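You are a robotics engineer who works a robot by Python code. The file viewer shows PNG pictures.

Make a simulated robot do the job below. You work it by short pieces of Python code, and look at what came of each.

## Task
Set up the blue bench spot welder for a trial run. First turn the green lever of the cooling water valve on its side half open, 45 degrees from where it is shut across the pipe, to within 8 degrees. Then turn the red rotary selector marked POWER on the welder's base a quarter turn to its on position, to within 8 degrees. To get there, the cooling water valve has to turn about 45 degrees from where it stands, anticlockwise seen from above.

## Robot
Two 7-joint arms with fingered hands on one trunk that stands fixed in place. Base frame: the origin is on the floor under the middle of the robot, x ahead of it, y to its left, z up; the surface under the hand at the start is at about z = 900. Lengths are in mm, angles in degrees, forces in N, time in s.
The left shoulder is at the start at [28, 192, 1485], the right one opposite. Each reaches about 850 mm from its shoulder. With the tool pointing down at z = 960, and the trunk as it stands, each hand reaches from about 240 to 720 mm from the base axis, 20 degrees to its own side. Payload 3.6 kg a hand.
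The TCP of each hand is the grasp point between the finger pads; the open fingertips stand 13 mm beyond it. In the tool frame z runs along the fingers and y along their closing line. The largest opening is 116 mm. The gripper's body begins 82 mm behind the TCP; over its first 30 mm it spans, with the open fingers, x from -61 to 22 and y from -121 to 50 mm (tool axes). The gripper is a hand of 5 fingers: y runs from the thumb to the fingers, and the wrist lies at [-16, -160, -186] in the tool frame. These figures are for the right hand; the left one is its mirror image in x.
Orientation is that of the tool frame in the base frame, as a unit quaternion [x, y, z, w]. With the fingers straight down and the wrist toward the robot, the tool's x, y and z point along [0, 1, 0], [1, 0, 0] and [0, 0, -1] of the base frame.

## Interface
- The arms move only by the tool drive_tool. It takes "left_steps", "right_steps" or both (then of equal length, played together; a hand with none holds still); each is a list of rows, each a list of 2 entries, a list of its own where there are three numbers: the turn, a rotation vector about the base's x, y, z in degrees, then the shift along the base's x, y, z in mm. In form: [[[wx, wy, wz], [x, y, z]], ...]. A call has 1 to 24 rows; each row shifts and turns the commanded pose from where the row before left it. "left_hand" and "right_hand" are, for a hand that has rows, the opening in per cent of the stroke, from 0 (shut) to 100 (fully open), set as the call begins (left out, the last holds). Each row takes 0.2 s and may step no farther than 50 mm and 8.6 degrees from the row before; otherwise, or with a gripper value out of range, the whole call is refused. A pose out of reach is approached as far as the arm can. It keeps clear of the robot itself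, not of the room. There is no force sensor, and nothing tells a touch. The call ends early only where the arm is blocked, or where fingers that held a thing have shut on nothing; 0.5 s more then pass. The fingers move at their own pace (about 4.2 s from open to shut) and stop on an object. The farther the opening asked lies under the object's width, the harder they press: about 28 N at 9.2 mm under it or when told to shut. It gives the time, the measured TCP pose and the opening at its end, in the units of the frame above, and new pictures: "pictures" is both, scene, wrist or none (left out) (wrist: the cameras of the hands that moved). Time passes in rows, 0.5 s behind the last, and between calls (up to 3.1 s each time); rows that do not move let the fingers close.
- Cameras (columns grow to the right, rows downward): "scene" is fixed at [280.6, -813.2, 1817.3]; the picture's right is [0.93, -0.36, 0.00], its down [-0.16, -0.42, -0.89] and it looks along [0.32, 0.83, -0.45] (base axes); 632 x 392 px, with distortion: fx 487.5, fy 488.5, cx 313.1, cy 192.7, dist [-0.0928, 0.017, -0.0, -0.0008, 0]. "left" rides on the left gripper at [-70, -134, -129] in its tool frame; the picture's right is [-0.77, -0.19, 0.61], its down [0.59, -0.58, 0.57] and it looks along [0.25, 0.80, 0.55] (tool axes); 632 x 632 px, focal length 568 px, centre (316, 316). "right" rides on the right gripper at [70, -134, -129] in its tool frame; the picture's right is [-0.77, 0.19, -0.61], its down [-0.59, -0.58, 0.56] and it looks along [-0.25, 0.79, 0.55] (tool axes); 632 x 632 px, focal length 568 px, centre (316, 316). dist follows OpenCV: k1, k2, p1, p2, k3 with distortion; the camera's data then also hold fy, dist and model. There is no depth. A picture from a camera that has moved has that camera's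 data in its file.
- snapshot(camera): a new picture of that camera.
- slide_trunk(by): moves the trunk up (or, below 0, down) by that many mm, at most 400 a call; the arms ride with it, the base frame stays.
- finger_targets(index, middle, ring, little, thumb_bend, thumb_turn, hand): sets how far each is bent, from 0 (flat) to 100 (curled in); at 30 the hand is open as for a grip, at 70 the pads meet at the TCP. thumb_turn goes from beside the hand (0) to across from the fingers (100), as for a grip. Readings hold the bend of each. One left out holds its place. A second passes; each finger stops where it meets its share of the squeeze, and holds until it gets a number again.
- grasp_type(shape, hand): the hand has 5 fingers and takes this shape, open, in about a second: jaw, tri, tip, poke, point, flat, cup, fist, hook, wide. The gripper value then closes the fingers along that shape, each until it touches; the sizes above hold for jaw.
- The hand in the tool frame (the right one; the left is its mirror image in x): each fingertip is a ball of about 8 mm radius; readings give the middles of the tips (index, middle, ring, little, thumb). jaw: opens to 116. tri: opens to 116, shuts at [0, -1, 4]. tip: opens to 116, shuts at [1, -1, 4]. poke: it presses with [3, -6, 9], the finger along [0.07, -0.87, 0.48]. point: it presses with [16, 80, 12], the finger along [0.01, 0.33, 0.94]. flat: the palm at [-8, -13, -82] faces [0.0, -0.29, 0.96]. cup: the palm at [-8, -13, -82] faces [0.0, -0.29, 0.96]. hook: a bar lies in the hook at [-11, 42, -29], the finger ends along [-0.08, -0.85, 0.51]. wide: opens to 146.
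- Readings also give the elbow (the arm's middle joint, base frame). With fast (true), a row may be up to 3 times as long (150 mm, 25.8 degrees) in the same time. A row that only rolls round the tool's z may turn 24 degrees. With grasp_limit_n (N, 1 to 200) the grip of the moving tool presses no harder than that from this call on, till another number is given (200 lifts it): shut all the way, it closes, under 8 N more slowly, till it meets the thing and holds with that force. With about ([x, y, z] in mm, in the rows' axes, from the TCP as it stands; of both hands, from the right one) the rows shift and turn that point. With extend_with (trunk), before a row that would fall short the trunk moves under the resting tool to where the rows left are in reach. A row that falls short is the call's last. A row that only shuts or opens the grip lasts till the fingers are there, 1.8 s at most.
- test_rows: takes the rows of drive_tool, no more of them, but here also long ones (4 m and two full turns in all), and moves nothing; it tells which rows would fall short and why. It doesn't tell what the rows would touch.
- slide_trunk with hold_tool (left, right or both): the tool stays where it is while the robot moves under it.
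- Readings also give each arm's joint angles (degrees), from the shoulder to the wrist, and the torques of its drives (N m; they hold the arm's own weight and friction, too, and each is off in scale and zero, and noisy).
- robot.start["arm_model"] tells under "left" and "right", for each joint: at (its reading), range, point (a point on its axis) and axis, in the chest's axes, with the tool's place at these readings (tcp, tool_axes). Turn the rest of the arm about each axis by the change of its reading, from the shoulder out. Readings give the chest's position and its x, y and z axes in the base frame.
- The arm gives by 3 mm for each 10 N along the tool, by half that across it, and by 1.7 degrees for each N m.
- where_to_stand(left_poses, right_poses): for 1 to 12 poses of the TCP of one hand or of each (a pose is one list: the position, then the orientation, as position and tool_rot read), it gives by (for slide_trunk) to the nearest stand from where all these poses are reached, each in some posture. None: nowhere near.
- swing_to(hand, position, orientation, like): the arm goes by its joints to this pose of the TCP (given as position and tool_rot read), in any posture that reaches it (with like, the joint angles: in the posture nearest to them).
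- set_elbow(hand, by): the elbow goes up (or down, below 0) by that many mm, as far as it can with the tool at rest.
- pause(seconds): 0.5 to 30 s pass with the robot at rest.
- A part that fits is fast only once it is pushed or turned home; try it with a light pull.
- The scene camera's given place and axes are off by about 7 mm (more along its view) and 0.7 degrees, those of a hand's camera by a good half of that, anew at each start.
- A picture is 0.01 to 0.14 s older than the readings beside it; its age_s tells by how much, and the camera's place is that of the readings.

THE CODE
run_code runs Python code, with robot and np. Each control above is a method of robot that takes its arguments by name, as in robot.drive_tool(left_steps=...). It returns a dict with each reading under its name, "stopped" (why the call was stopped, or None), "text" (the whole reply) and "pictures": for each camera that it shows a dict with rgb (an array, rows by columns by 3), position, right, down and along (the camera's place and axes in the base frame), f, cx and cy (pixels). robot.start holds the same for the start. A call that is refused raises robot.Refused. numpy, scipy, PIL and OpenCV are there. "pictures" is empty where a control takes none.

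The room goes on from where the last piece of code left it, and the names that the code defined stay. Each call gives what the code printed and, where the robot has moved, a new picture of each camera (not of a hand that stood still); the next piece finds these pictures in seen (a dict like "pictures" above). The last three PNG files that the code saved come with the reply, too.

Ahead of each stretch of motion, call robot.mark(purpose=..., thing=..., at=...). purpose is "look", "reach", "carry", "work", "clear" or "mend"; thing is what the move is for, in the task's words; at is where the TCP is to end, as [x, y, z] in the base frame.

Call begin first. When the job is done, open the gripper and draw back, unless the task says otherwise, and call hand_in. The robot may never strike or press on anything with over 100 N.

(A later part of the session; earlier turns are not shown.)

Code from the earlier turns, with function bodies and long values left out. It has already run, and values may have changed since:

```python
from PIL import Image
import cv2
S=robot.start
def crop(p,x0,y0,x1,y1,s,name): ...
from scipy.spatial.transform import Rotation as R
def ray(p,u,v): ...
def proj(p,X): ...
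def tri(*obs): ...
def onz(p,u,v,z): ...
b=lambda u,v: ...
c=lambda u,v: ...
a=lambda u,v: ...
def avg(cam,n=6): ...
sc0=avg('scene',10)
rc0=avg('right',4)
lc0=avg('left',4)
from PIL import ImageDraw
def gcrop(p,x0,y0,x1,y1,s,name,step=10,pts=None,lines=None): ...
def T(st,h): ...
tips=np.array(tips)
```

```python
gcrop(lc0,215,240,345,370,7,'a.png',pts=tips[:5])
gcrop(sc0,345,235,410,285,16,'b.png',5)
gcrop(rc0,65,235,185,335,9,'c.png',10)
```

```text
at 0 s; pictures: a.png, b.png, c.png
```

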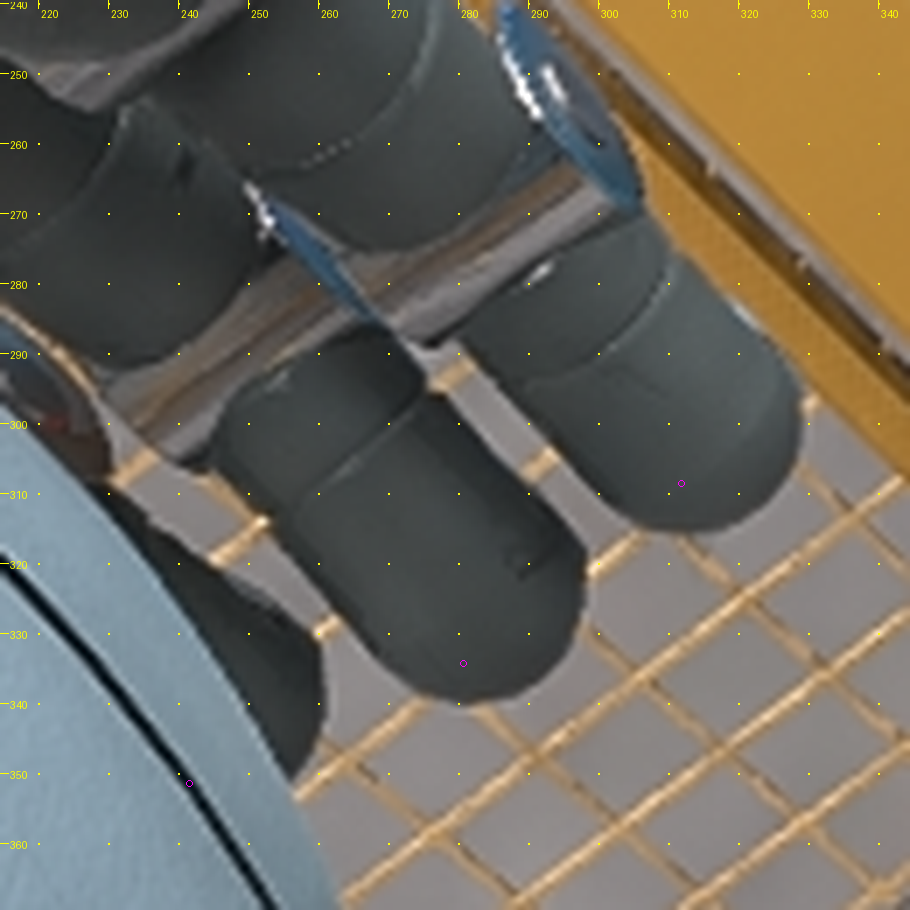

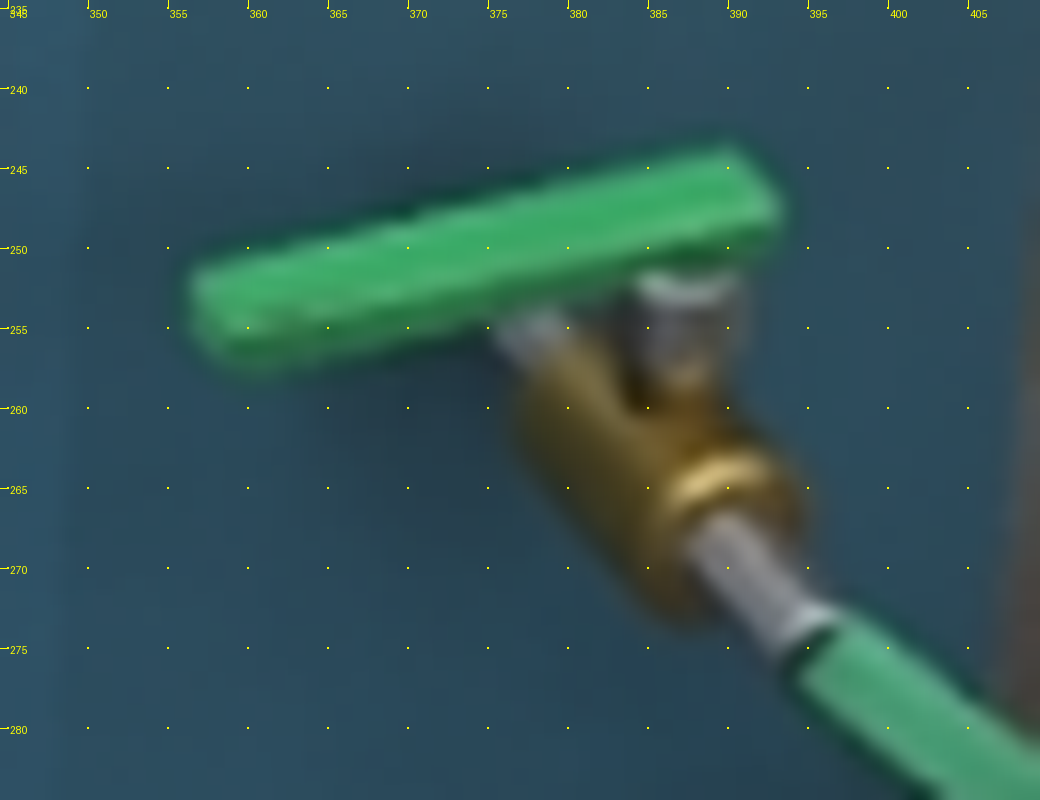

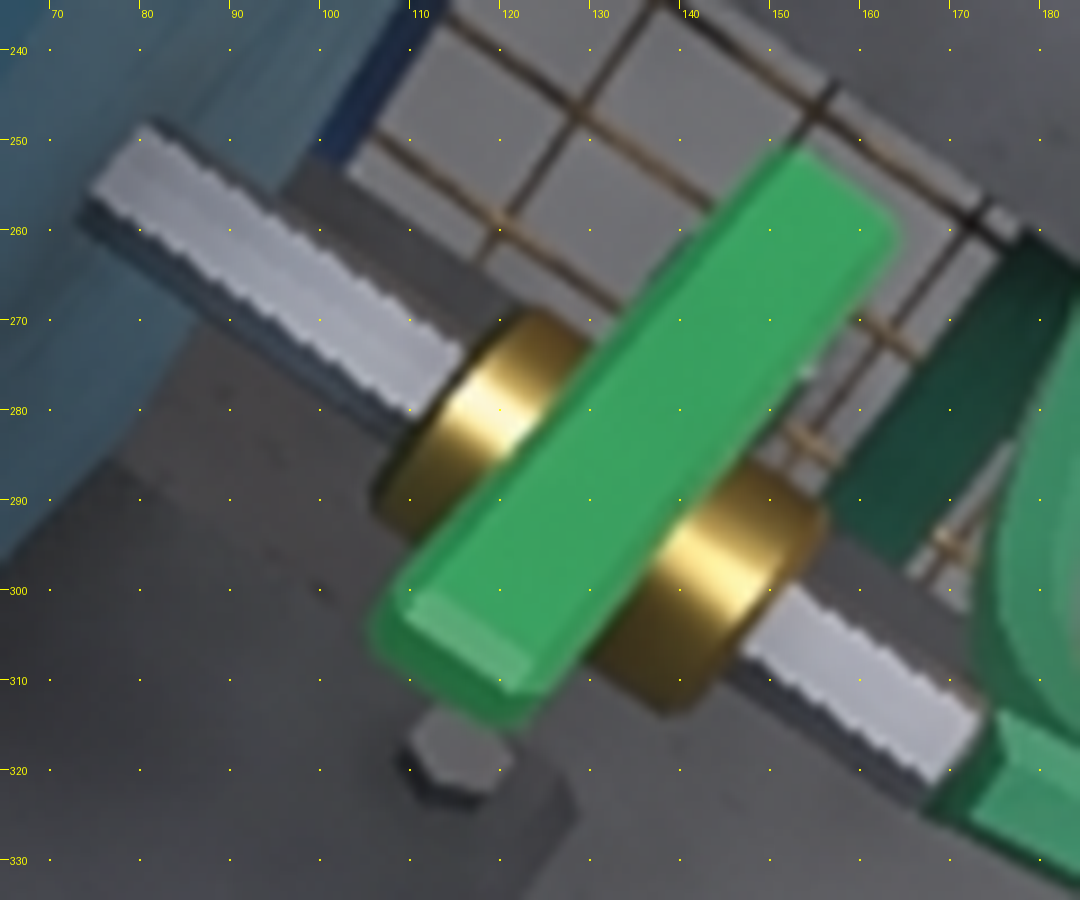

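```python
from scipy.optimize import least_squares
views={'s0':('scene',sc0),'r0':('right',rc0),'l0':('left',lc0)}
obs={
'boltRF':{'s0':(346.4,321.5),'r0':(27.5,427.3)},
'boltRB':{'s0':(413.7,302.3),'r0':(115.6,317.6)},
'boltLF':{'s0':(305.5,258.1),'l0':(539,441.5)},
'boltLB':{'l0':(466.2,330.2)},
'debris':{'s0':(403.8,367.2),'r0':(161,459.3)},
'boxF':{'s0':(499.3,266.2),'r0':(259.5,231.5)},
'boxB':{'s0':(516.3,261.3),'r0':(269.3,213.8)},
'boxLo':{'s0':(491.5,308),'r0':(214,285)},
'plate':{'s0':(365.6,364.2),'r0':(137,512)},
'levTip':{'s0':(358.6,253),'r0':(118,303.8)},
'levRear':{'s0':(391.2,245.8),'r0':(158.5,255)},
'pipeEnd':{'s0':(395.2,274.3),'r0':(171,318.5)},
'airR':{'s0':(378,177),'r0':(136,78.5),'l0':(516,18.5)},
'lblR':{'s0':(399.7,176),'r0':(144.3,60.2)},
'lblR2':{'s0':(395.2,177.8),'r0':(138,64)},
'lblL':{'s0':(387.8,166.8),'l0':(418,80.5)},
'blueTip':{'s0':(342.8,155.3),'l0':(474,24.7)},
'blueRear':{'s0':(374.8,150.9),'l0':(434.5,1.8)},
'yelTL':{'s0':(322.3,238.3),'l0':(552.7,327)},
'yelBL':{'s0':(321.7,246.3),'l0':(564.5,343.3)},
'yelTR':{'s0':(342.3,265),'r0':(5,309)},
'corR':{'s0':(349.5,194.2),'r0':(101.3,150.8)},
'corL':{'s0':(327,170.3),'l0':(439.5,176)},
}
del obs['blueRear']
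sig={'corR':2,'corL':2,'boxLo':1.5}
fixed=[('r0',tips[5],(326,315),1.5),('r0',tips[6],(357.7,339),1.5),('r0',tips[7],(395.5,355.5),1.5),
('l0',tips[0],(312,298.5),1.5),('l0',tips[1],(281,322.3),1.5),('s0',tips[9],(229.7,197.5),1.),('s0',tips[8],(308.3,183.5),1.5)]
names=['scene','right','left']
def corr(p,x):
    B=np.array([p['right'],p['down'],p['along']]).T
    B2=B@R.from_rotvec(np.radians(x[3:])).as_matrix()
    q=dict(p);q['position']=p['position']+B@x[:3];q['right'],q['down'],q['along']=B2.T;return q
def extra(X):
    r=[(X['boltRF'][2]-X[k][2])/.3 for k in('boltRB','boltLF','boltLB')]
    r+=list((X['boltRB']-X['boltRF']-X['boltLB']+X['boltLF'])[:2]/.5)
    ax=X['boltRB']-X['boltRF'];ax/=np.linalg.norm(ax)
    r+=[(X['boltLF']-X['boltRF'])@ax/.5,(X['corL']-X['corR'])@ax/.5,(X['yelTL']-X['yelTR'])@ax/.5]
    r+=[(X[a_][2]-X[b_][2])/.3 for a_,b_ in[('levTip','levRear'),('corL','corR'),('yelTL','yelTR'),('boxF','boxB'),('lblR','lblL'),('lblR','lblR2')]]
    r+=[(X['lblR'][2]-X['corR'][2]-.5)/1]
    ay=np.cross([0,0,1],ax)
    m=(X['boltLF']+X['boltRF'])/2
    r+=[((X['corL']+X['corR'])/2-m)@ay/1,((X['yelTL']+X['yelTR'])/2-m)@ay/1]
    return r
def BA(verbose=True):
    global C,X
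    keys=list(obs)
    x0=[np.zeros(18)]
    for k in keys:
        o=[(views[v][1],*uv) for v,uv in obs[k].items()]
        x0.append(tri(*o)[0] if len(o)>1 else onz(*o[0],950))
    x0=np.concatenate(x0)
    pri=np.array([5,5,9,.6,.6,.6]+[3,3,4,.35,.35,.35]*2)
    def f(x,rep=False):
        C={n:x[6*i:6*i+6] for i,n in enumerate(names)}
        X={k:x[18+3*i:21+3*i] for i,k in enumerate(keys)}
        V={v:corr(p,C[n]) for v,(n,p) in views.items()}
        r=list(x[:18]/pri)
        for k in keys:
            e={v:proj(V[v],X[k])[0]-uv for v,uv in obs[k].items()}
            for q in e.values(): r+=list(q/sig.get(k,.6))
            if rep: print(k,X[k],{v:q.round(1).tolist() for v,q in e.items()})
        for v,P,uv,s in fixed:
            e=proj(V[v],P)[0]-uv; r+=list(e/s)
            if rep: print(v,e)
        ex=extra(X); r+=ex
        if rep: print(np.array(ex)); print(C)
        return (C,X) if rep is None or rep else np.array(r)
    s=least_squares(f,x0)
    C,X=f(s.x,True if verbose else None)
    cov=np.linalg.inv(s.jac.T@s.jac); sd=np.sqrt(np.diag(cov))
    print('cost',s.cost,{k:sd[18+3*i:21+3*i] for i,k in enumerate(keys) if k[:3] in('lev','sel')})
BA()
```

```text
boltRF [712.35  49.44 941.73] {'s0': [-0.1, -0.4], 'r0': [0.0, -0.1]}
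boltRB [914.28  49.56 941.77] {'s0': [-0.1, 0.3], 'r0': [-0.0, 0.1]}
boltLF [712.16 349.27 941.76] {'s0': [0.2, 0.2], 'l0': [0.1, 0.2]}
boltLB [914.01 349.36 941.7 ] {'l0': [-0.2, -0.1]}
debris [ 797.92 -105.42  895.51] {'s0': [-0.1, 0.1], 'r0': [0.0, -0.1]}
boxF [1101.62  -40.1  1075.2 ] {'s0': [-0.1, -0.2], 'r0': [0.1, 0.0]}
boxB [1161.04  -39.18 1075.22] {'s0': [0.4, -0.4], 'r0': [-0.3, 0.3]}
boxLo [1109.16  -40.87  932.45] {'s0': [-0.0, 0.1], 'r0': [0.0, -0.1]}
plate [693.67 -99.17 940.88] {'s0': [-0.1, 0.1], 'r0': [0.0, -0.0]}
levTip [ 734.85   48.96 1149.68] {'s0': [0.1, -0.1], 'r0': [-0.0, 0.0]}
levRear [ 823.88   48.86 1149.68] {'s0': [0.2, -0.3], 'r0': [-0.1, 0.1]}
pipeEnd [ 810.88   -0.76 1099.71] {'s0': [-0.3, 0.4], 'r0': [0.1, -0.2]}
airR [ 829.04  149.25 1288.07] {'s0': [-0.0, 0.5], 'r0': [-0.1, 0.0], 'l0': [-0.1, -0.2]}
lblR [ 904.87  169.45 1269.49] {'s0': [-0.0, 0.4], 'r0': [0.0, -0.1]}
lblR2 [ 890.24  168.9  1269.43] {'s0': [-0.4, -0.4], 'r0': [0.2, -0.0]}
lblL [ 903.64  229.55 1269.57] {'s0': [0.2, 0.6], 'l0': [-0.0, 0.1]}
blueTip [ 753.31  198.96 1338.99] {'s0': [-0.0, 0.0], 'l0': [-0.0, -0.0]}
yelTL [ 732.87  269.2  1059.83] {'s0': [0.1, -0.4], 'l0': [0.2, 0.1]}
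yelBL [ 731.38  268.83 1032.12] {'s0': [0.1, -0.1], 'l0': [0.0, 0.0]}
yelTR [ 732.91  129.92 1059.84] {'s0': [0.3, 0.0], 'r0': [-0.0, 0.0]}
corR [ 740.08  124.04 1268.79] {'s0': [0.1, 0.4], 'r0': [0.2, -0.1]}
corL [ 740.    274.91 1268.77] {'s0': [-1.5, -0.5], 'l0': [-0.0, -0.6]}
r0 [-0.68 -0.04]
r0 [ 0.67 -1.07]
r0 [0.1  0.71]
l0 [-0.1 -0.5]
l0 [0.32 0.86]
s0 [-0.41 -0.2 ]
s0 [-0.53  0.08]
[-0.12 -0.11  0.1   0.16  0.07 -0.01  0.02  0.09 -0.   -0.06 -0.02 -0.07 -0.24  0.21  0.2   0.1   0.19]
{'scene': array([-3.91,  2.42,  5.1 , -0.77,  0.33, -0.4 ]), 'right': array([ 0.28, -3.58,  1.17, -0.17, -0.13,  0.07]), 'left': array([ 0.09,  3.27, -6.31, -0.34, -0.  , -0.25])}
cost 11.046144527690906 {'levTip': array([2.92, 1.16, 2.74]), 'levRear': array([3.5 , 1.4 , 2.74])}
at 0 s; pictures: none, as the robot has not moved
```

```python
_ex=extra
def extra(X): return _ex(X)+[(X['debris'][2]-900)/2.5]
BA(False)
print({k:X[k] for k in('levTip','levRear','pipeEnd','boltRF','debris','corR')})
V={v:corr(p,C[n]) for v,(n,p) in views.items()}
s0,r0,l0=V['s0'],V['r0'],V['l0']
print('sel rear-left',tri((s0,262.3,263.2),(l0,618,548.5)))
print('copper far rear',tri((s0,290.5,256.6),(l0,623,421)))
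zb=X['boltRF'][2]-6
zs=tri((s0,262.3,263.2),(l0,618,548.5))[0][2]
for uv in [(245,266.7),(246.6,269.5),(262.3,263.2),(264.2,266)]: print('sel',onz(s0,*uv,zs))
print('hub',onz(s0,259.5,271.5,zb))
zc=tri((s0,290.5,256.6),(l0,623,421))[0][2]
for uv in [(264.8,263),(281,295),(310,287.5),(290.5,256.6)]: print('cu',onz(s0,*uv,zc))
for uv in [(235,273),(268,352),(257,295),(264.3,311),(276.5,333.3)]: print('base',onz(s0,*uv,zb))
for uv in [(105.5,303),(121,316),(124.5,311),(109,302),(149.5,251),(164.5,260.5)]: print('lever',onz(r0,*uv,X['levTip'][2]-3))
def ony(p,u,v,y):
    o,d=ray(p,u,v);return o+d*(y-o[1])/d[1]
print('arm',ony(s0,272,235,165),ony(s0,272,214,165),ony(s0,336,222,165),'cyl',ony(s0,270.5,200,199.4),ony(s0,298,200,199.4),ony(s0,270,165,199.4))
print('stem',ony(s0,387.2,254,49),ony(s0,386.5,259,49),'lever lower',ony(s0,361,258,41))
def ori(yaw,tilt=0,pitch=0):
    # yaw: direction of tool y in base; tilt about tool y; pitch about tool x
    R0=R.from_matrix(np.array([[0,1,0],[1,0,0],[0,0,-1.]]).T)
    return R.from_euler('z',yaw,degrees=True)*R0*R.from_euler('YX',[tilt,pitch],degrees=True)
for yaw,pos in [(90,[755,49,1145]),(135,[772,9,1145]),(0,[750,49,1145]),(45,[772,9,1145])]:
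    for tilt in (0,-20,-40):
        r=ori(yaw,tilt)
        print(yaw,tilt,r.apply([0,0,1]),pos+r.apply([-16,-160,-186]),robot.where_to_stand(right_poses=[pos+list(r.as_quat())])['text'])
```

```text
cost 11.39007155448111 {'levTip': array([2.21, 1.16, 1.92]), 'levRear': array([2.68, 1.39, 1.92])}
{'levTip': array([ 733.28,   48.99, 1151.29]), 'levRear': array([ 822.03,   48.93, 1151.29]), 'pipeEnd': array([ 809.03,   -0.54, 1101.59]), 'boltRF': array([710.65,  49.41, 944.53]), 'debris': array([ 795.65, -104.82,  899.04]), 'corR': array([ 738.42,  123.82, 1269.97])}
sel rear-left (array([570.82, 340.63, 966.08]), array([0.3, 0.3]))
copper far rear (array([ 636.84,  272.68, 1018.66]), array([0.57, 0.57]))
sel [519.04 341.51 966.08]
sel [520.02 326.63 966.08]
sel [571.14 340.8  966.08]
sel [572.51 325.46 966.08]
hub [561.3  340.73 938.53]
cu [ 559.73  267.88 1018.66]
cu [ 559.47  121.52 1018.66]
cu [ 638.56  123.95 1018.66]
cu [ 636.22  272.23 1018.66]
base [491.36 358.62 938.53]
base [492.96  23.45 938.53]
base [525.39 238.56 938.53]
base [525.87 167.9  938.53]
base [531.14  76.87 938.53]
lever [ 728.29   57.85 1148.29]
lever [ 725.97   40.47 1148.29]
lever [ 733.45   40.8  1148.29]
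lever [ 731.71   56.13 1148.29]
lever [ 822.43   58.44 1148.29]
lever [ 824.34   41.03 1148.29]
arm [ 554.28  165.   1172.3 ] [ 556.2  165.  1230.8] [ 724.15  165.   1173.71] cyl [ 563.48  199.4  1249.85] [ 634.18  199.4  1236.65] [ 565.32  199.4  1342.3 ]
stem [ 812.49   49.   1128.7 ] [ 811.89   49.   1113.94] lever lower [ 736.13   41.   1141.09]
90 0 [ 0.  0. -1.] [ 771. -111. 1331.] by: None
90 -20 [ 0.34 -0.   -0.94] [ 706.42 -111.   1325.26] by: None
90 -40 [ 0.64 -0.   -0.77] [ 647.7  -111.   1297.77] by: None
135 0 [ 0.  0. -1.] [ 896.45  -92.82 1331.  ] by: None
135 -20 [ 0.24  0.24 -0.94] [ 850.79 -138.49 1325.26] by: None
135 -40 [ 0.45  0.45 -0.77] [ 809.26 -180.01 1297.77] by: None
0 0 [ 0.  0. -1.] [ 590.   33. 1331.] by: None
0 -20 [ 0.   -0.34 -0.94] [ 590.     97.58 1325.26] by: None
0 -40 [ 0.   -0.64 -0.77] [ 590.    156.3  1297.77] by: None
45 0 [ 0.  0. -1.] [ 670.18 -115.45 1331.  ] by: None
45 -20 [ 0.24 -0.24 -0.94] [ 624.51  -69.79 1325.26] by: None
45 -40 [ 0.45 -0.45 -0.77] [ 582.99  -28.26 1297.77] by: -300.0
at 0 s; pictures: scene
```

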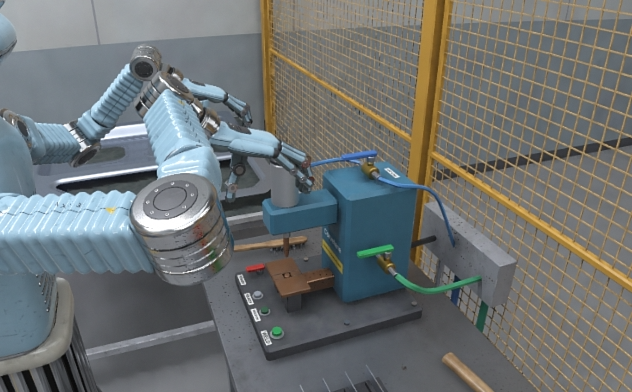

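```python
AM=S['arm_model']
def fk(h,q,chest=None):
    m=AM[h]; Rm=np.eye(3); t=np.zeros(3); pts=[]
    for i in range(7):
        p=np.array(m['point'][i]); ax=np.array(m['axis'][i]); ax=ax/np.linalg.norm(ax)
        pts.append(Rm@p+t)
        Ri=cv2.Rodrigues(ax*np.radians(q[i]-m['at'][i]))[0]
        t=t+Rm@(p-Ri@p); Rm=Rm@Ri
    tcp=Rm@np.array(m['tcp'])+t; Rt=Rm@np.array(m['tool_axes']).T
    cp=np.array(S['chest position']) if chest is None else np.array(chest); CA=np.array(S['chest axes']).T
    return CA@tcp+cp,CA@Rt,np.array(pts)@CA.T+cp
def ik(h,pos,r,q0=None,dz=0,w=.02):
    m=AM[h]; q0=np.array(m['at'] if q0 is None else q0,float); lo,hi=np.array(m['range']).T
    ch=np.array(S['chest position'])+[0,0,dz]; Rd=r.as_matrix()
    def f(q):
        p,Rt,_=fk(h,q,ch); return np.r_[p-pos,200*cv2.Rodrigues(Rd.T@Rt)[0].ravel(),w*(q-q0)]
    s=least_squares(f,np.clip(q0,lo+3.1,hi-3.1),bounds=(lo+3,hi-3))
    return s.x,np.linalg.norm(s.fun[:6]),fk(h,s.x,ch)[2]
for h in('left','right'): print(fk(h,AM[h]['at']))
r=ori(0)
for z in (1300,1200,1100,1000,900,800):
    out=[]
    for x in (700,740,760,780,800,840):
        out.append(robot.where_to_stand(right_poses=[[x,-176,z]+list(r.as_quat())])['by'])
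    print(z,out)
```

```text
(array([ 488.14,  370.88, 1377.46]), array([[ 0.,  1.,  0.],
       [ 1., -0., -0.],
       [ 0.,  0., -1.]]), array([[  21.33,  124.6 , 1484.03],
       [  28.54,  192.19, 1485.2 ],
       [  52.77,  272.38, 1443.53],
       [ 133.23,  461.05, 1362.92],
       [ 207.36,  453.05, 1424.36],
       [ 328.05,  387.05, 1563.81],
       [ 368.97,  387.14, 1527.02]]))
(array([ 489.23,  -40.51, 1407.74]), array([[ 0.,  1., -0.],
       [ 1., -0., -0.],
       [ 0., -0., -1.]]), array([[  21.28, -124.6 , 1483.98],
       [  41.3 , -187.3 , 1501.05],
       [ 118.41, -239.92, 1508.29],
       [ 313.44, -339.25, 1533.48],
       [ 337.81, -248.85, 1557.31],
       [ 329.13,  -56.64, 1594.09],
       [ 369.95,  -56.66, 1557.2 ]]))
1300 [0.0, 0.0, 0.0, None, None, None]
1200 [-100.0, -100.0, -100.0, None, None, None]
1100 [-300.0, -300.0, -300.0, -300.0, None, None]
1000 [-300.0, -400.0, -400.0, -500.0, -500.0, None]
900 [-300.0, -400.0, -500.0, -600.0, -600.0, -600.0]
800 [-400.0, -500.0, -500.0, -500.0, -600.0, -600.0]
at 0 s; pictures: scene
```

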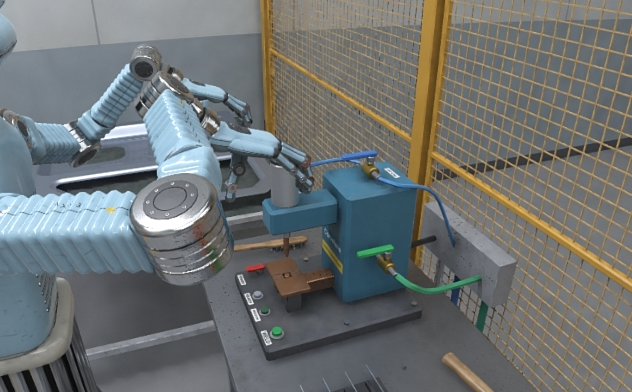

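```python
cmd={h:T(S,h) for h in('left','right')}
def ease(n):
    w=np.minimum(np.minimum(np.arange(n)+.6,n-np.arange(n)-.4),2.2); return np.cumsum(w)/w.sum()
def line(p0,r0_,p1,r1,n,via=None):
    dv=(r1*r0_.inv()).as_rotvec(); out=[]
    p0=np.array(p0,float);p1=np.array(p1,float)
    for s in ease(n):
        p=p0+(p1-p0)*s if via is None else (1-s)**2*p0+2*s*(1-s)*np.array(via)+s*s*p1
        out.append((p,R.from_rotvec(dv*s)*r0_))
    return out
def rows(start,poses):
    p,r=start; out=[]
    for q,s in poses:
        out.append([np.degrees((s*r.inv()).as_rotvec()).tolist(),(q-p).tolist()]); p,r=q,s
    return out
def mx(rw): return max(np.linalg.norm(a_[0]) for a_ in rw),max(np.linalg.norm(a_[1]) for a_ in rw)
tipR=np.array([16,77.4,4.5])
for yaw,pit in[(25,-10),(25,-15),(30,-15),(25,-20)]:
    r=ori(yaw,0,pit)
    print(yaw,pit,'finger',r.apply([.01,.33,.94]))
    P=[np.array(t)-r.apply(tipR) for t in([725,72,1195],[749,78,1141],[755,15,1141])]
    for p in P:
        q,e,pts=ik('right',p,r); print(p,q,round(e,2),pts[3],pts[5])
    rw=rows(cmd['right'],line(*cmd['right'],P[0],r,9)+line(P[0],r,P[1],r,3)+line(P[1],r,P[2],r,4))
    print(mx(rw),robot.test_rows(right_steps=rw)['text'])
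```

```text
25 -10 finger [ 0.44  0.22 -0.87]
[ 661.97   24.96 1185.99] [ 65.27  35.27 -72.83  80.27  25.49 -36.8   61.09] 0.02 [ 320.23 -291.83 1400.85] [ 496.55  -70.02 1341.69]
[ 685.97   30.96 1131.99] [ 63.49  27.44 -74.91  64.54  23.12 -27.43  60.46] 0.02 [ 321.69 -255.07 1375.7 ] [ 520.55  -64.02 1287.69]
[ 691.97  -32.04 1131.99] [ 61.89  35.12 -75.02  66.84  28.46 -22.35  55.31] 0.02 [ 311.87 -296.24 1382.9 ] [ 526.54 -127.02 1287.69]
(np.float64(3.842319651936982), np.float64(41.479978268186386)) every row is in reach
right fingertips at the last pose, as now bent (base frame): [[749.0, 5.0, 1139.0], [757.0, -12.0, 1139.0], [764.0, -29.0, 1144.0], [768.0, -45.0, 1163.0], [634.0, -58.0, 1117.0]]
25 -15 finger [ 0.51  0.25 -0.82]
[ 662.95   25.41 1179.31] [ 61.14  34.99 -71.33  81.17  13.44 -34.48  67.99] 0.02 [ 310.77 -296.72 1380.73] [ 485.89  -74.98 1317.86]
[ 686.95   31.41 1125.31] [ 58.53  26.63 -70.91  64.82   8.85 -25.07  67.72] 0.03 [ 309.54 -258.52 1351.75] [ 509.89  -68.98 1263.87]
[ 692.95  -31.59 1125.31] [ 55.98  33.89 -68.94  66.9   14.31 -19.86  61.35] 0.03 [ 297.75 -298.94 1355.13] [ 515.89 -131.99 1263.87]
(np.float64(4.15617278589111), np.float64(42.310714008964084)) every row is in reach
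right fingertips at the last pose, as now bent (base frame): [[750.0, 5.0, 1138.0], [758.0, -12.0, 1138.0], [764.0, -29.0, 1143.0], [766.0, -46.0, 1162.0], [637.0, -58.0, 1104.0]]
30 -15 finger [ 0.48  0.29 -0.82]
[ 667.24   20.18 1179.31] [ 61.51  36.44 -71.43  78.39  20.32 -26.64  59.79] 0.02 [ 310.08 -303.31 1385.57] [ 499.61  -95.27 1317.86]
[ 691.24   26.18 1125.31] [ 59.64  27.75 -72.08  61.38  18.08 -17.    58.13] 0.03 [ 311.98 -262.55 1358.6 ] [ 523.6   -89.27 1263.86]
[ 697.24  -36.82 1125.31] [ 59.35  35.17 -74.55  62.53  24.64 -10.87  54.31] 0.03 [ 305.09 -300.24 1371.03] [ 529.6  -152.27 1263.86]
(np.float64(4.780551875750653), np.float64(42.51820585064813)) every row is in reach
right fingertips at the last pose, as now bent (base frame): [[751.0, 5.0, 1138.0], [760.0, -12.0, 1138.0], [768.0, -28.0, 1143.0], [772.0, -45.0, 1162.0], [644.0, -68.0, 1104.0]]
25 -20 finger [ 0.57  0.28 -0.77]
[ 664.45   26.11 1172.76] [ 56.41  33.85 -68.65  80.84   1.02 -32.11  74.04] 0.02 [ 299.13 -298.14 1357.12] [ 477.15  -79.05 1293.11]
[ 688.45   32.11 1118.76] [ 52.74  24.48 -64.61  63.55  -5.59 -22.    72.81] 0.03 [ 293.53 -256.21 1323.58] [ 501.15  -73.05 1239.12]
[ 694.45  -30.89 1118.76] [ 49.14  30.91 -60.04  65.47   2.07 -16.45  62.79] 0.03 [ 279.48 -294.38 1322.1 ] [ 507.15 -136.06 1239.12]
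(np.float64(4.5594055488328165), np.float64(43.18553932276402)) every row is in reach
right fingertips at the last pose, as now bent (base frame): [[750.0, 5.0, 1136.0], [758.0, -12.0, 1136.0], [764.0, -29.0, 1141.0], [765.0, -47.0, 1160.0], [640.0, -56.0, 1092.0]]
at 0 s; pictures: scene
```

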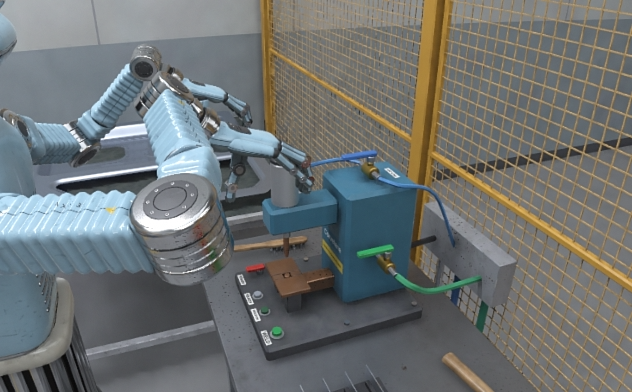

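```python
rV=ori(30,0,-15)
pre=np.array([727,73,1192])-rV.apply(tipR)
robot.mark(purpose='reach',thing='green lever of the cooling water valve',at=(np.array([749,78,1141])-rV.apply(tipR)).tolist())
st=robot.grasp_type(shape='point',hand='right')
print(st['right_fingertips'],st['right_bend'])
def go(pictures=None,**kw):
    global st
    args={k:v for k,v in kw.items() if k not in('left','right')}
    for h in('left','right'):
        if h in kw: args[h+'_steps']=rows(cmd[h],kw[h])
    if pictures: args['pictures']=pictures
    st=robot.drive_tool(**args)
    for h in('left','right'):
        if h in kw:
            cmd[h]=kw[h][-1]; p,r=T(st,h)
            print(h,'pos',p,'err',p-cmd[h][0],np.degrees((r*cmd[h][1].inv()).as_rotvec()),'index',p+r.apply(st[h+'_fingertips'][0]),st[h+'_fingertips'][0])
            print('  q',st[h+'_joint angles'],'tau',st[h+'_joint torques'])
    print('stopped',st['stopped'],'t',st['clock'])
    return st
go(right=line(*cmd['right'],pre,rV,10))
print(st['text'])
```

```text
[[16.7, 79.9, 1.9], [-10.4, -27.2, -51.1], [-26.0, -30.8, -53.0], [-38.6, -31.3, -58.0], [21.0, 31.1, -37.4]] [22.0, 98.0, 96.0, 95.0, 97.0, 83.0]
right pos [ 670.3   22.3 1176.1] err [ 1.06  1.12 -0.21] [-0.13  0.25 -0.  ] index [ 727.49   73.9  1190.83] [16.1, 76.6, 4.9]
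  q [61.5, 35.4, -71.2, 76.8, 21.1, -26.3, 58.6] tau [18.91, 3.86, 6.86, 1.44, -0.53, 0.52, -0.12]
stopped None t 4.0
clock: 4.0
left_position: [487.9, 371.6, 1377.7]
left_tool_rot: [0.706, 0.708, 0.0, 0.0]
left_gripper_width: 115.7
left_shape: jaw
left_bend: [30.0, 30.0, 30.0, 30.0, 30.0, 98.0]
left_fingertips: [[-9.1, 66.0, 4.6], [9.8, 66.5, 5.6], [28.1, 66.0, -0.3], [44.2, 65.6, -20.2], [0.5, -67.7, 4.1]]
left_joint angles: [20.9, 60.6, 17.6, 116.5, 57.4, -91.0, 19.7]
left_joint torques: [10.95, 10.06, 5.89, 2.84, -0.46, 1.34, 0.27]
left_elbow: [133.1, 461.0, 1363.0]
right_position: [670.3, 22.3, 1176.1]
right_tool_rot: [0.496, 0.859, 0.111, 0.064]
right_gripper_width: 107.9
right_shape: point
right_bend: [23.0, 100.0, 100.0, 100.0, 100.0, 88.0]
right_fingertips: [[16.1, 76.6, 4.9], [-9.9, -26.9, -54.0], [-24.7, -31.9, -59.7], [-38.1, -32.0, -66.0], [18.1, 29.6, -36.9]]
right_joint angles: [61.5, 35.4, -71.2, 76.8, 21.1, -26.3, 58.6]
right_joint torques: [18.91, 3.86, 6.86, 1.44, -0.53, 0.52, -0.12]
right_elbow: [314.7, -298.2, 1385.5]
right joints allow a turn about the tool's z of: [80.0, -40.0]
trunk travel left (down, up): [-677.0, 86.0]
chest position: [1.7, 0.2, 1484.3]
chest axes: [[1.0, 0.0, -0.0022], [0.0, 1.0, -0.0001], [0.0022, 0.0001, 1.0]]
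at 4 s; pictures: scene, right
```

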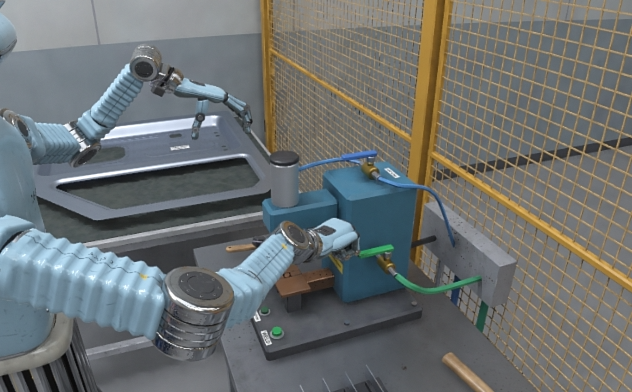

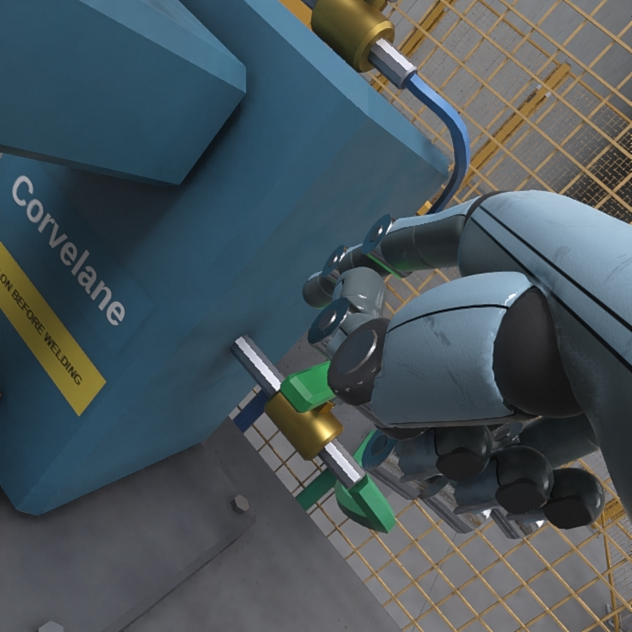

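```python
rc1=seen['right']; sc1=seen['scene']; st1=st
r1=corr(rc1,C['right']); s1=corr(sc1,C['scene'])
def tipsof(st,h):
    p,r=T(st,h); return p+r.apply(st[h+'_fingertips'])
pts=np.array([X[k] for k in X]+list(tipsof(st,'right')))
gcrop(r1,220,260,400,530,5,'a.png',10,pts=pts)
gcrop(r1,0,360,140,632,4,'b.png',10,pts=pts)
gcrop(r1,310,20,450,130,6,'c.png',10,pts=pts)
```

```text
at 4 s; pictures: a.png, b.png, c.png
```

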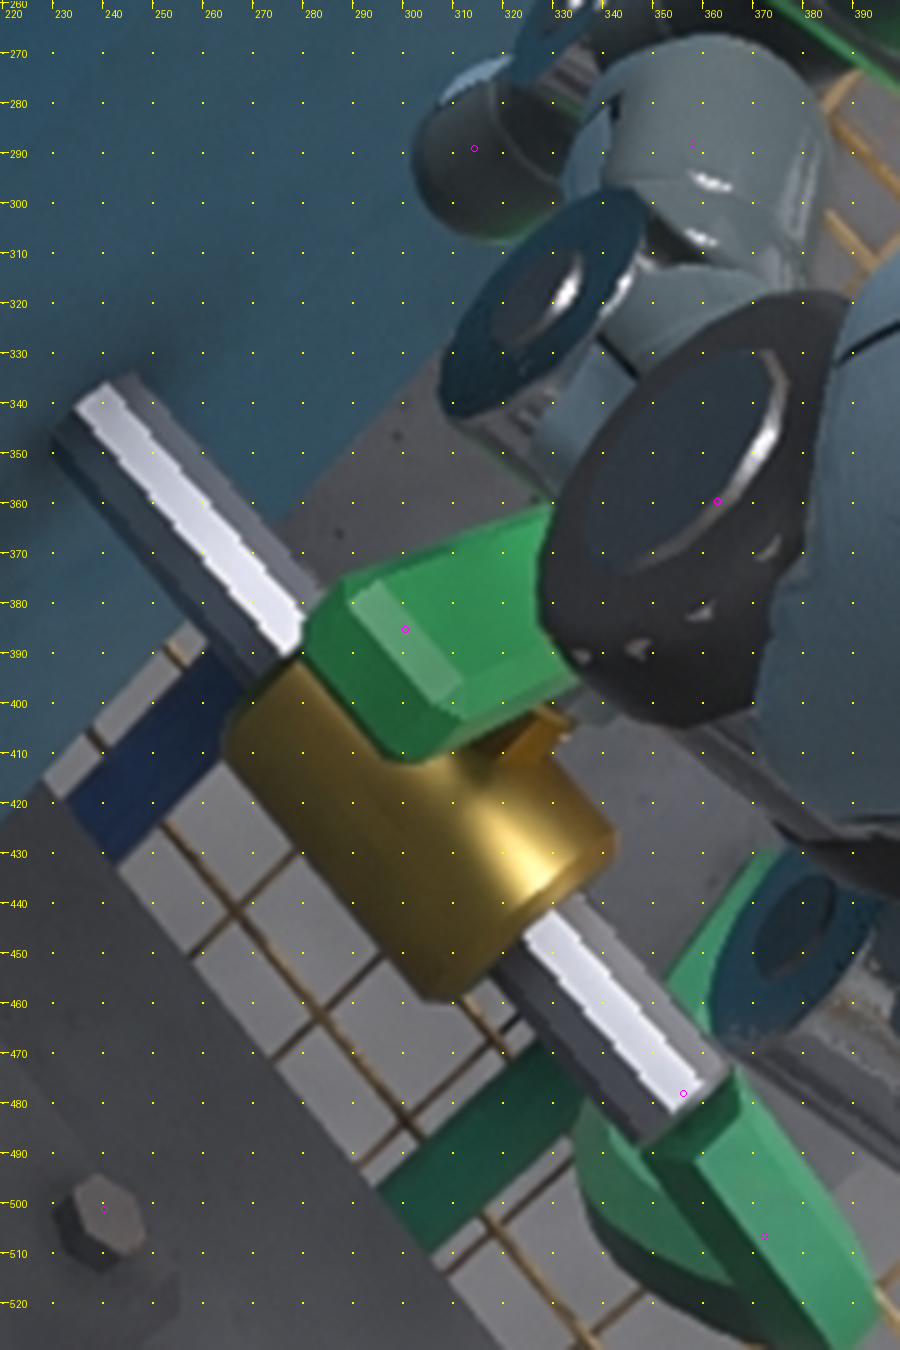

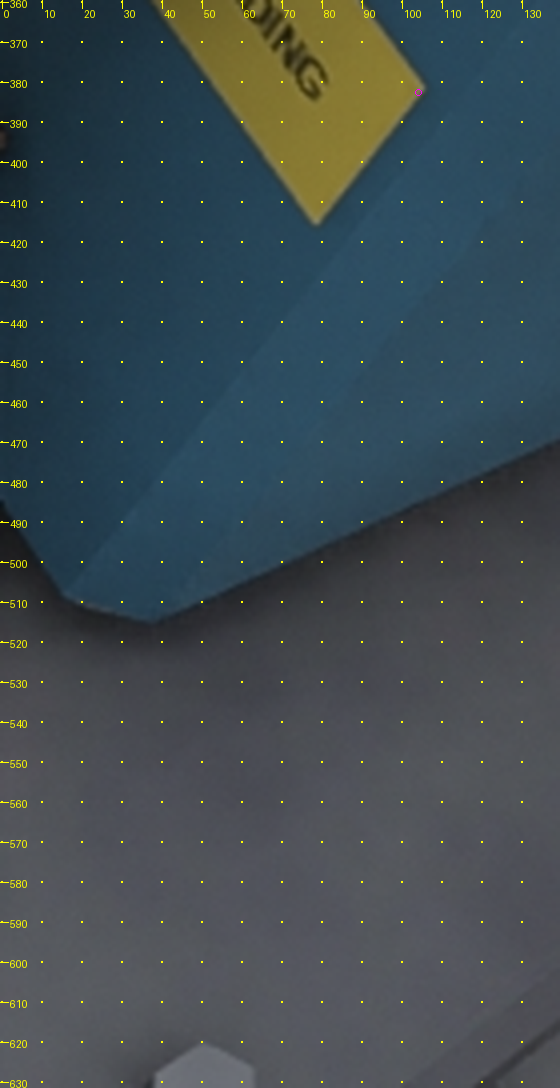

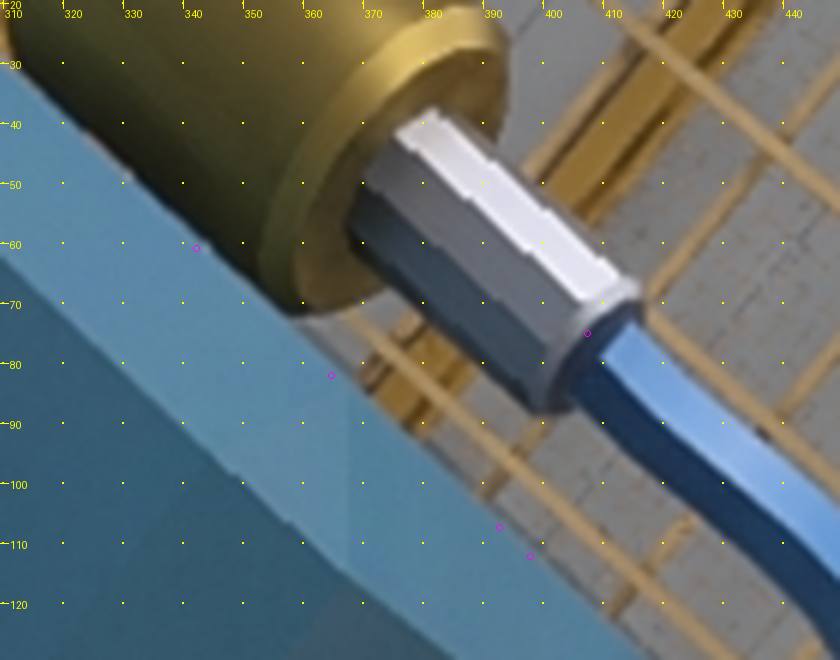

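```python
views['r1']=('right',rc1)
obs['levTip']['r1']=(304,385.3); obs['pipeEnd']['r1']=(356,480.5); obs['boltRB']['r1']=(241.5,502.2); obs['yelTR']['r1']=(105.7,381.5); obs['airR']['r1']=(409.5,78.3); obs['corR']['r1']=(367.5,83)
obs['pipeWall']={'r0':(77.5,253),'r1':(238,340.5)}
fixed.append(('r1',tipsof(st1,'right')[0],(318.3,291.3),1.5))
BA()
r1=corr(rc1,C['right']);r0=corr(rc0,C['right']);s0=corr(sc0,C['scene'])
def onx(p,u,v,x):
    o,d=ray(p,u,v);return o+d*(x-o[0])/d[0]
xt=X['levTip'][0]
for uv in[(288.5,374.5),(280,383),(312.5,403),(304,412),(296,411)]: print(onx(r1,*uv,xt))
print('body',tri((r0,131,291.5),(r1,303.5,418)), ony(s0,387.2,254,X['levTip'][1]))
```

```text
boltRF [710.19  48.42 945.75] {'s0': [-0.1, -0.4], 'r0': [-0.0, -0.1]}
boltRB [911.04  48.07 945.79] {'s0': [0.0, 0.3], 'r0': [-0.0, 0.1], 'r1': [-0.1, -0.1]}
boltLF [710.68 348.33 945.77] {'s0': [0.2, 0.0], 'l0': [-0.0, 0.2]}
boltLB [911.45 347.93 945.72] {'l0': [-0.2, -0.1]}
debris [ 795.19 -105.84  899.91] {'s0': [-0.1, 0.0], 'r0': [0.0, -0.0]}
boxF [1097.32  -41.12 1078.47] {'s0': [-0.0, -0.3], 'r0': [0.1, 0.1]}
boxB [1156.38  -40.31 1078.5 ] {'s0': [0.4, -0.5], 'r0': [-0.3, 0.4]}
boxLo [1104.02  -42.2   937.25] {'s0': [0.0, -0.0], 'r0': [-0.0, 0.0]}
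plate [691.81 -99.36 944.46] {'s0': [-0.0, 0.0], 'r0': [0.0, -0.0]}
levTip [ 732.66   48.28 1152.67] {'s0': [-0.1, -0.4], 'r0': [0.4, -0.2], 'r1': [-0.3, 0.1]}
levRear [ 820.86   48.08 1152.63] {'s0': [-0.1, -0.5], 'r0': [0.1, 0.1]}
pipeEnd [ 809.85   -1.34 1100.16] {'s0': [0.1, 0.9], 'r0': [-0.3, 0.3], 'r1': [0.2, -0.3]}
airR [ 829.1   148.38 1288.44] {'s0': [0.6, 0.8], 'r0': [0.7, 0.2], 'l0': [-0.0, -0.1], 'r1': [-0.6, -0.4]}
lblR [ 902.53  168.38 1270.8 ] {'s0': [-0.2, 0.6], 'r0': [0.1, -0.2]}
lblR2 [ 887.96  167.87 1270.73] {'s0': [-0.5, -0.3], 'r0': [0.2, -0.1]}
lblL [ 902.08  228.84 1270.89] {'s0': [0.2, 0.7], 'l0': [-0.0, 0.2]}
blueTip [ 752.32  198.65 1339.76] {'s0': [-0.0, 0.1], 'l0': [-0.0, -0.0]}
yelTL [ 730.56  268.66 1063.66] {'s0': [-0.2, -0.8], 'l0': [0.2, -0.1]}
yelBL [ 729.97  268.32 1034.89] {'s0': [0.1, -0.1], 'l0': [0.0, 0.0]}
yelTR [ 730.29  128.9  1063.72] {'s0': [0.0, -0.2], 'r0': [-0.3, -0.4], 'r1': [0.1, 0.4]}
corR [ 738.21  123.12 1270.22] {'s0': [-0.1, 0.5], 'r0': [0.7, 0.1], 'r1': [-0.3, 0.1]}
corL [ 738.49  274.22 1270.2 ] {'s0': [-1.7, -0.4], 'l0': [0.2, -0.9]}
pipeWall [ 808.19  113.49 1101.6 ] {'r0': [-0.4, -0.0], 'r1': [0.3, 0.1]}
r0 [0.5  0.67]
r0 [ 1.68 -0.43]
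r0 [0.96 1.32]
l0 [-0.2 -0.3]
l0 [0.19 1.11]
s0 [-0.44  0.01]
s0 [-0.38  0.14]
r1 [-2.88 -1.4 ]
[-0.13 -0.07  0.09  0.14  0.09 -0.06  0.02  0.04  0.14 -0.06 -0.18 -0.08 -0.28  0.25  0.09  0.34  0.44 -0.04]
{'scene': array([-3.31,  4.49,  7.42, -0.62,  0.27, -0.32]), 'right': array([-1.09, -4.17,  0.57, -0.23,  0.07,  0.02]), 'left': array([-0.02,  3.93, -6.13, -0.17,  0.04, -0.23])}
cost 21.440187511485128 {'levTip': array([1.75, 0.56, 0.9 ]), 'levRear': array([2.03, 0.93, 0.93])}
[ 732.66   57.21 1150.4 ]
[ 732.66   57.37 1144.02]
[ 732.66   39.46 1150.15]
[ 732.66   39.31 1143.69]
[ 732.66   42.35 1140.8 ]
body (array([ 808.12,   48.09, 1101.1 ]), array([0.34, 0.34])) [ 812.34   48.28 1129.16]
at 4 s; pictures: none, as the robot has not moved
```

```python
tipR=np.array([16.1,76.6,4.9]); pv=np.array([809.5,48.2,1143.])
def ballV(a_,off=17,rad=63):
    a_=np.radians(a_); return pv+rad*np.array([-np.cos(a_),-np.sin(a_),0])+off*np.array([-np.sin(a_),np.cos(a_),0])
bias=np.array([1.0,1.0,0])
tcpV=lambda B:B-rV.apply(tipR)-bias
go(right=line(*cmd['right'],tcpV(ballV(0,26)),rV,4))
robot.mark(purpose='work',thing='green lever of the cooling water valve',at=tcpV(ballV(45)).tolist())
go(right=[(tcpV(ballV(a_,o)),rV) for a_,o in[(0,20),(3,17),(10,17),(17,17),(24,17),(31,17),(37,17),(42,17),(45,17)]])
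```

```text
right pos [ 689.4   23.2 1127.2] err [ 1.03  1.57 -0.71] [-0.07  0.1  -0.17] index [ 746.7    74.63 1142.13] [16.1, 76.6, 4.9]
  q [59.4, 28.3, -71.4, 62.2, 19.0, -17.7, 56.8] tau [19.23, 3.51, 5.71, 2.05, -0.31, 0.52, -0.19]
stopped None t 5.2
right pos [ 694.7  -30.4 1129.2] err [-0.11  6.5   1.29] [ 0.07 -0.17  1.28] index [ 750.84   22.21 1144.96] [15.8, 76.8, 4.5]
  q [60.3, 35.3, -76.0, 62.8, 24.7, -10.1, 55.1] tau [18.23, 9.49, 5.09, -1.49, -0.03, -0.7, 0.0]
stopped None t 7.4
at 7 s; pictures: scene, right
```

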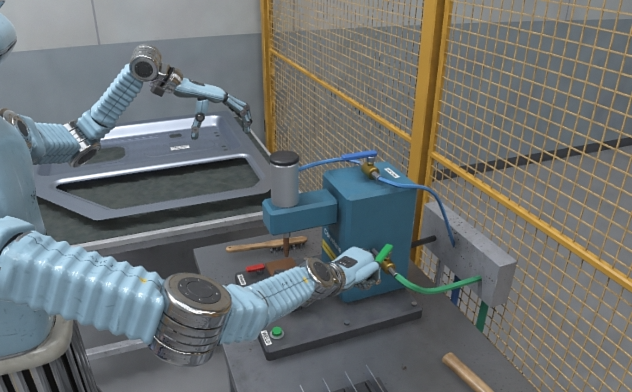

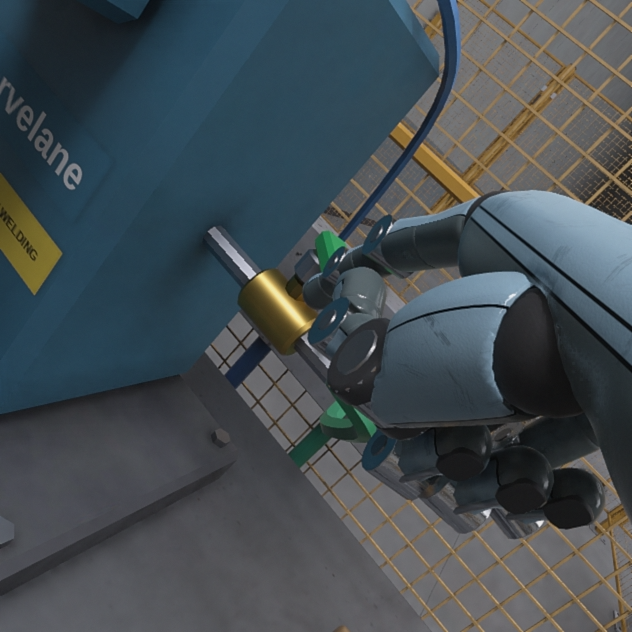

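```python
sc2=avg('scene',10); s2=corr(sc2,C['scene']); r2=corr(seen['right'],C['right'])
from scipy.spatial import ConvexHull
def cbox(c,h,ch):
    out=[]
    for sx in(-1,1):
        for sy in(-1,1):
            for sz in(-1,1):
                for k in range(3):
                    v=np.array(h,float)-ch; v[k]+=ch; out.append(np.array(c)+v*[sx,sy,sz])
    return np.array(out)
def lever(a_): return R.from_euler('z',a_,degrees=True).apply(cbox([-33,0,0],[47,9,6],3))+[809.5,48.2,1146.7]
def hull(p,P):
    i=ConvexHull(proj(p,P)).vertices; return P[np.r_[i,i[0]]]
B=tipsof(st,'right')[0]-pv
print('from finger',np.degrees(np.arctan2(-B[1],-B[0])+np.arcsin(17/np.hypot(*B[:2]))))
gcrop(s2,360,235,405,280,20,'a.png',5,lines=[hull(s2,lever(39))])
gcrop(s0,350,235,405,280,20,'b.png',5,lines=[hull(s0,lever(0))])
gcrop(r2,280,210,400,330,8,'c.png',10,lines=[hull(r2,lever(39))])
```

```text
from finger 39.26561026554865
at 7 s; pictures: a.png, b.png, c.png
```

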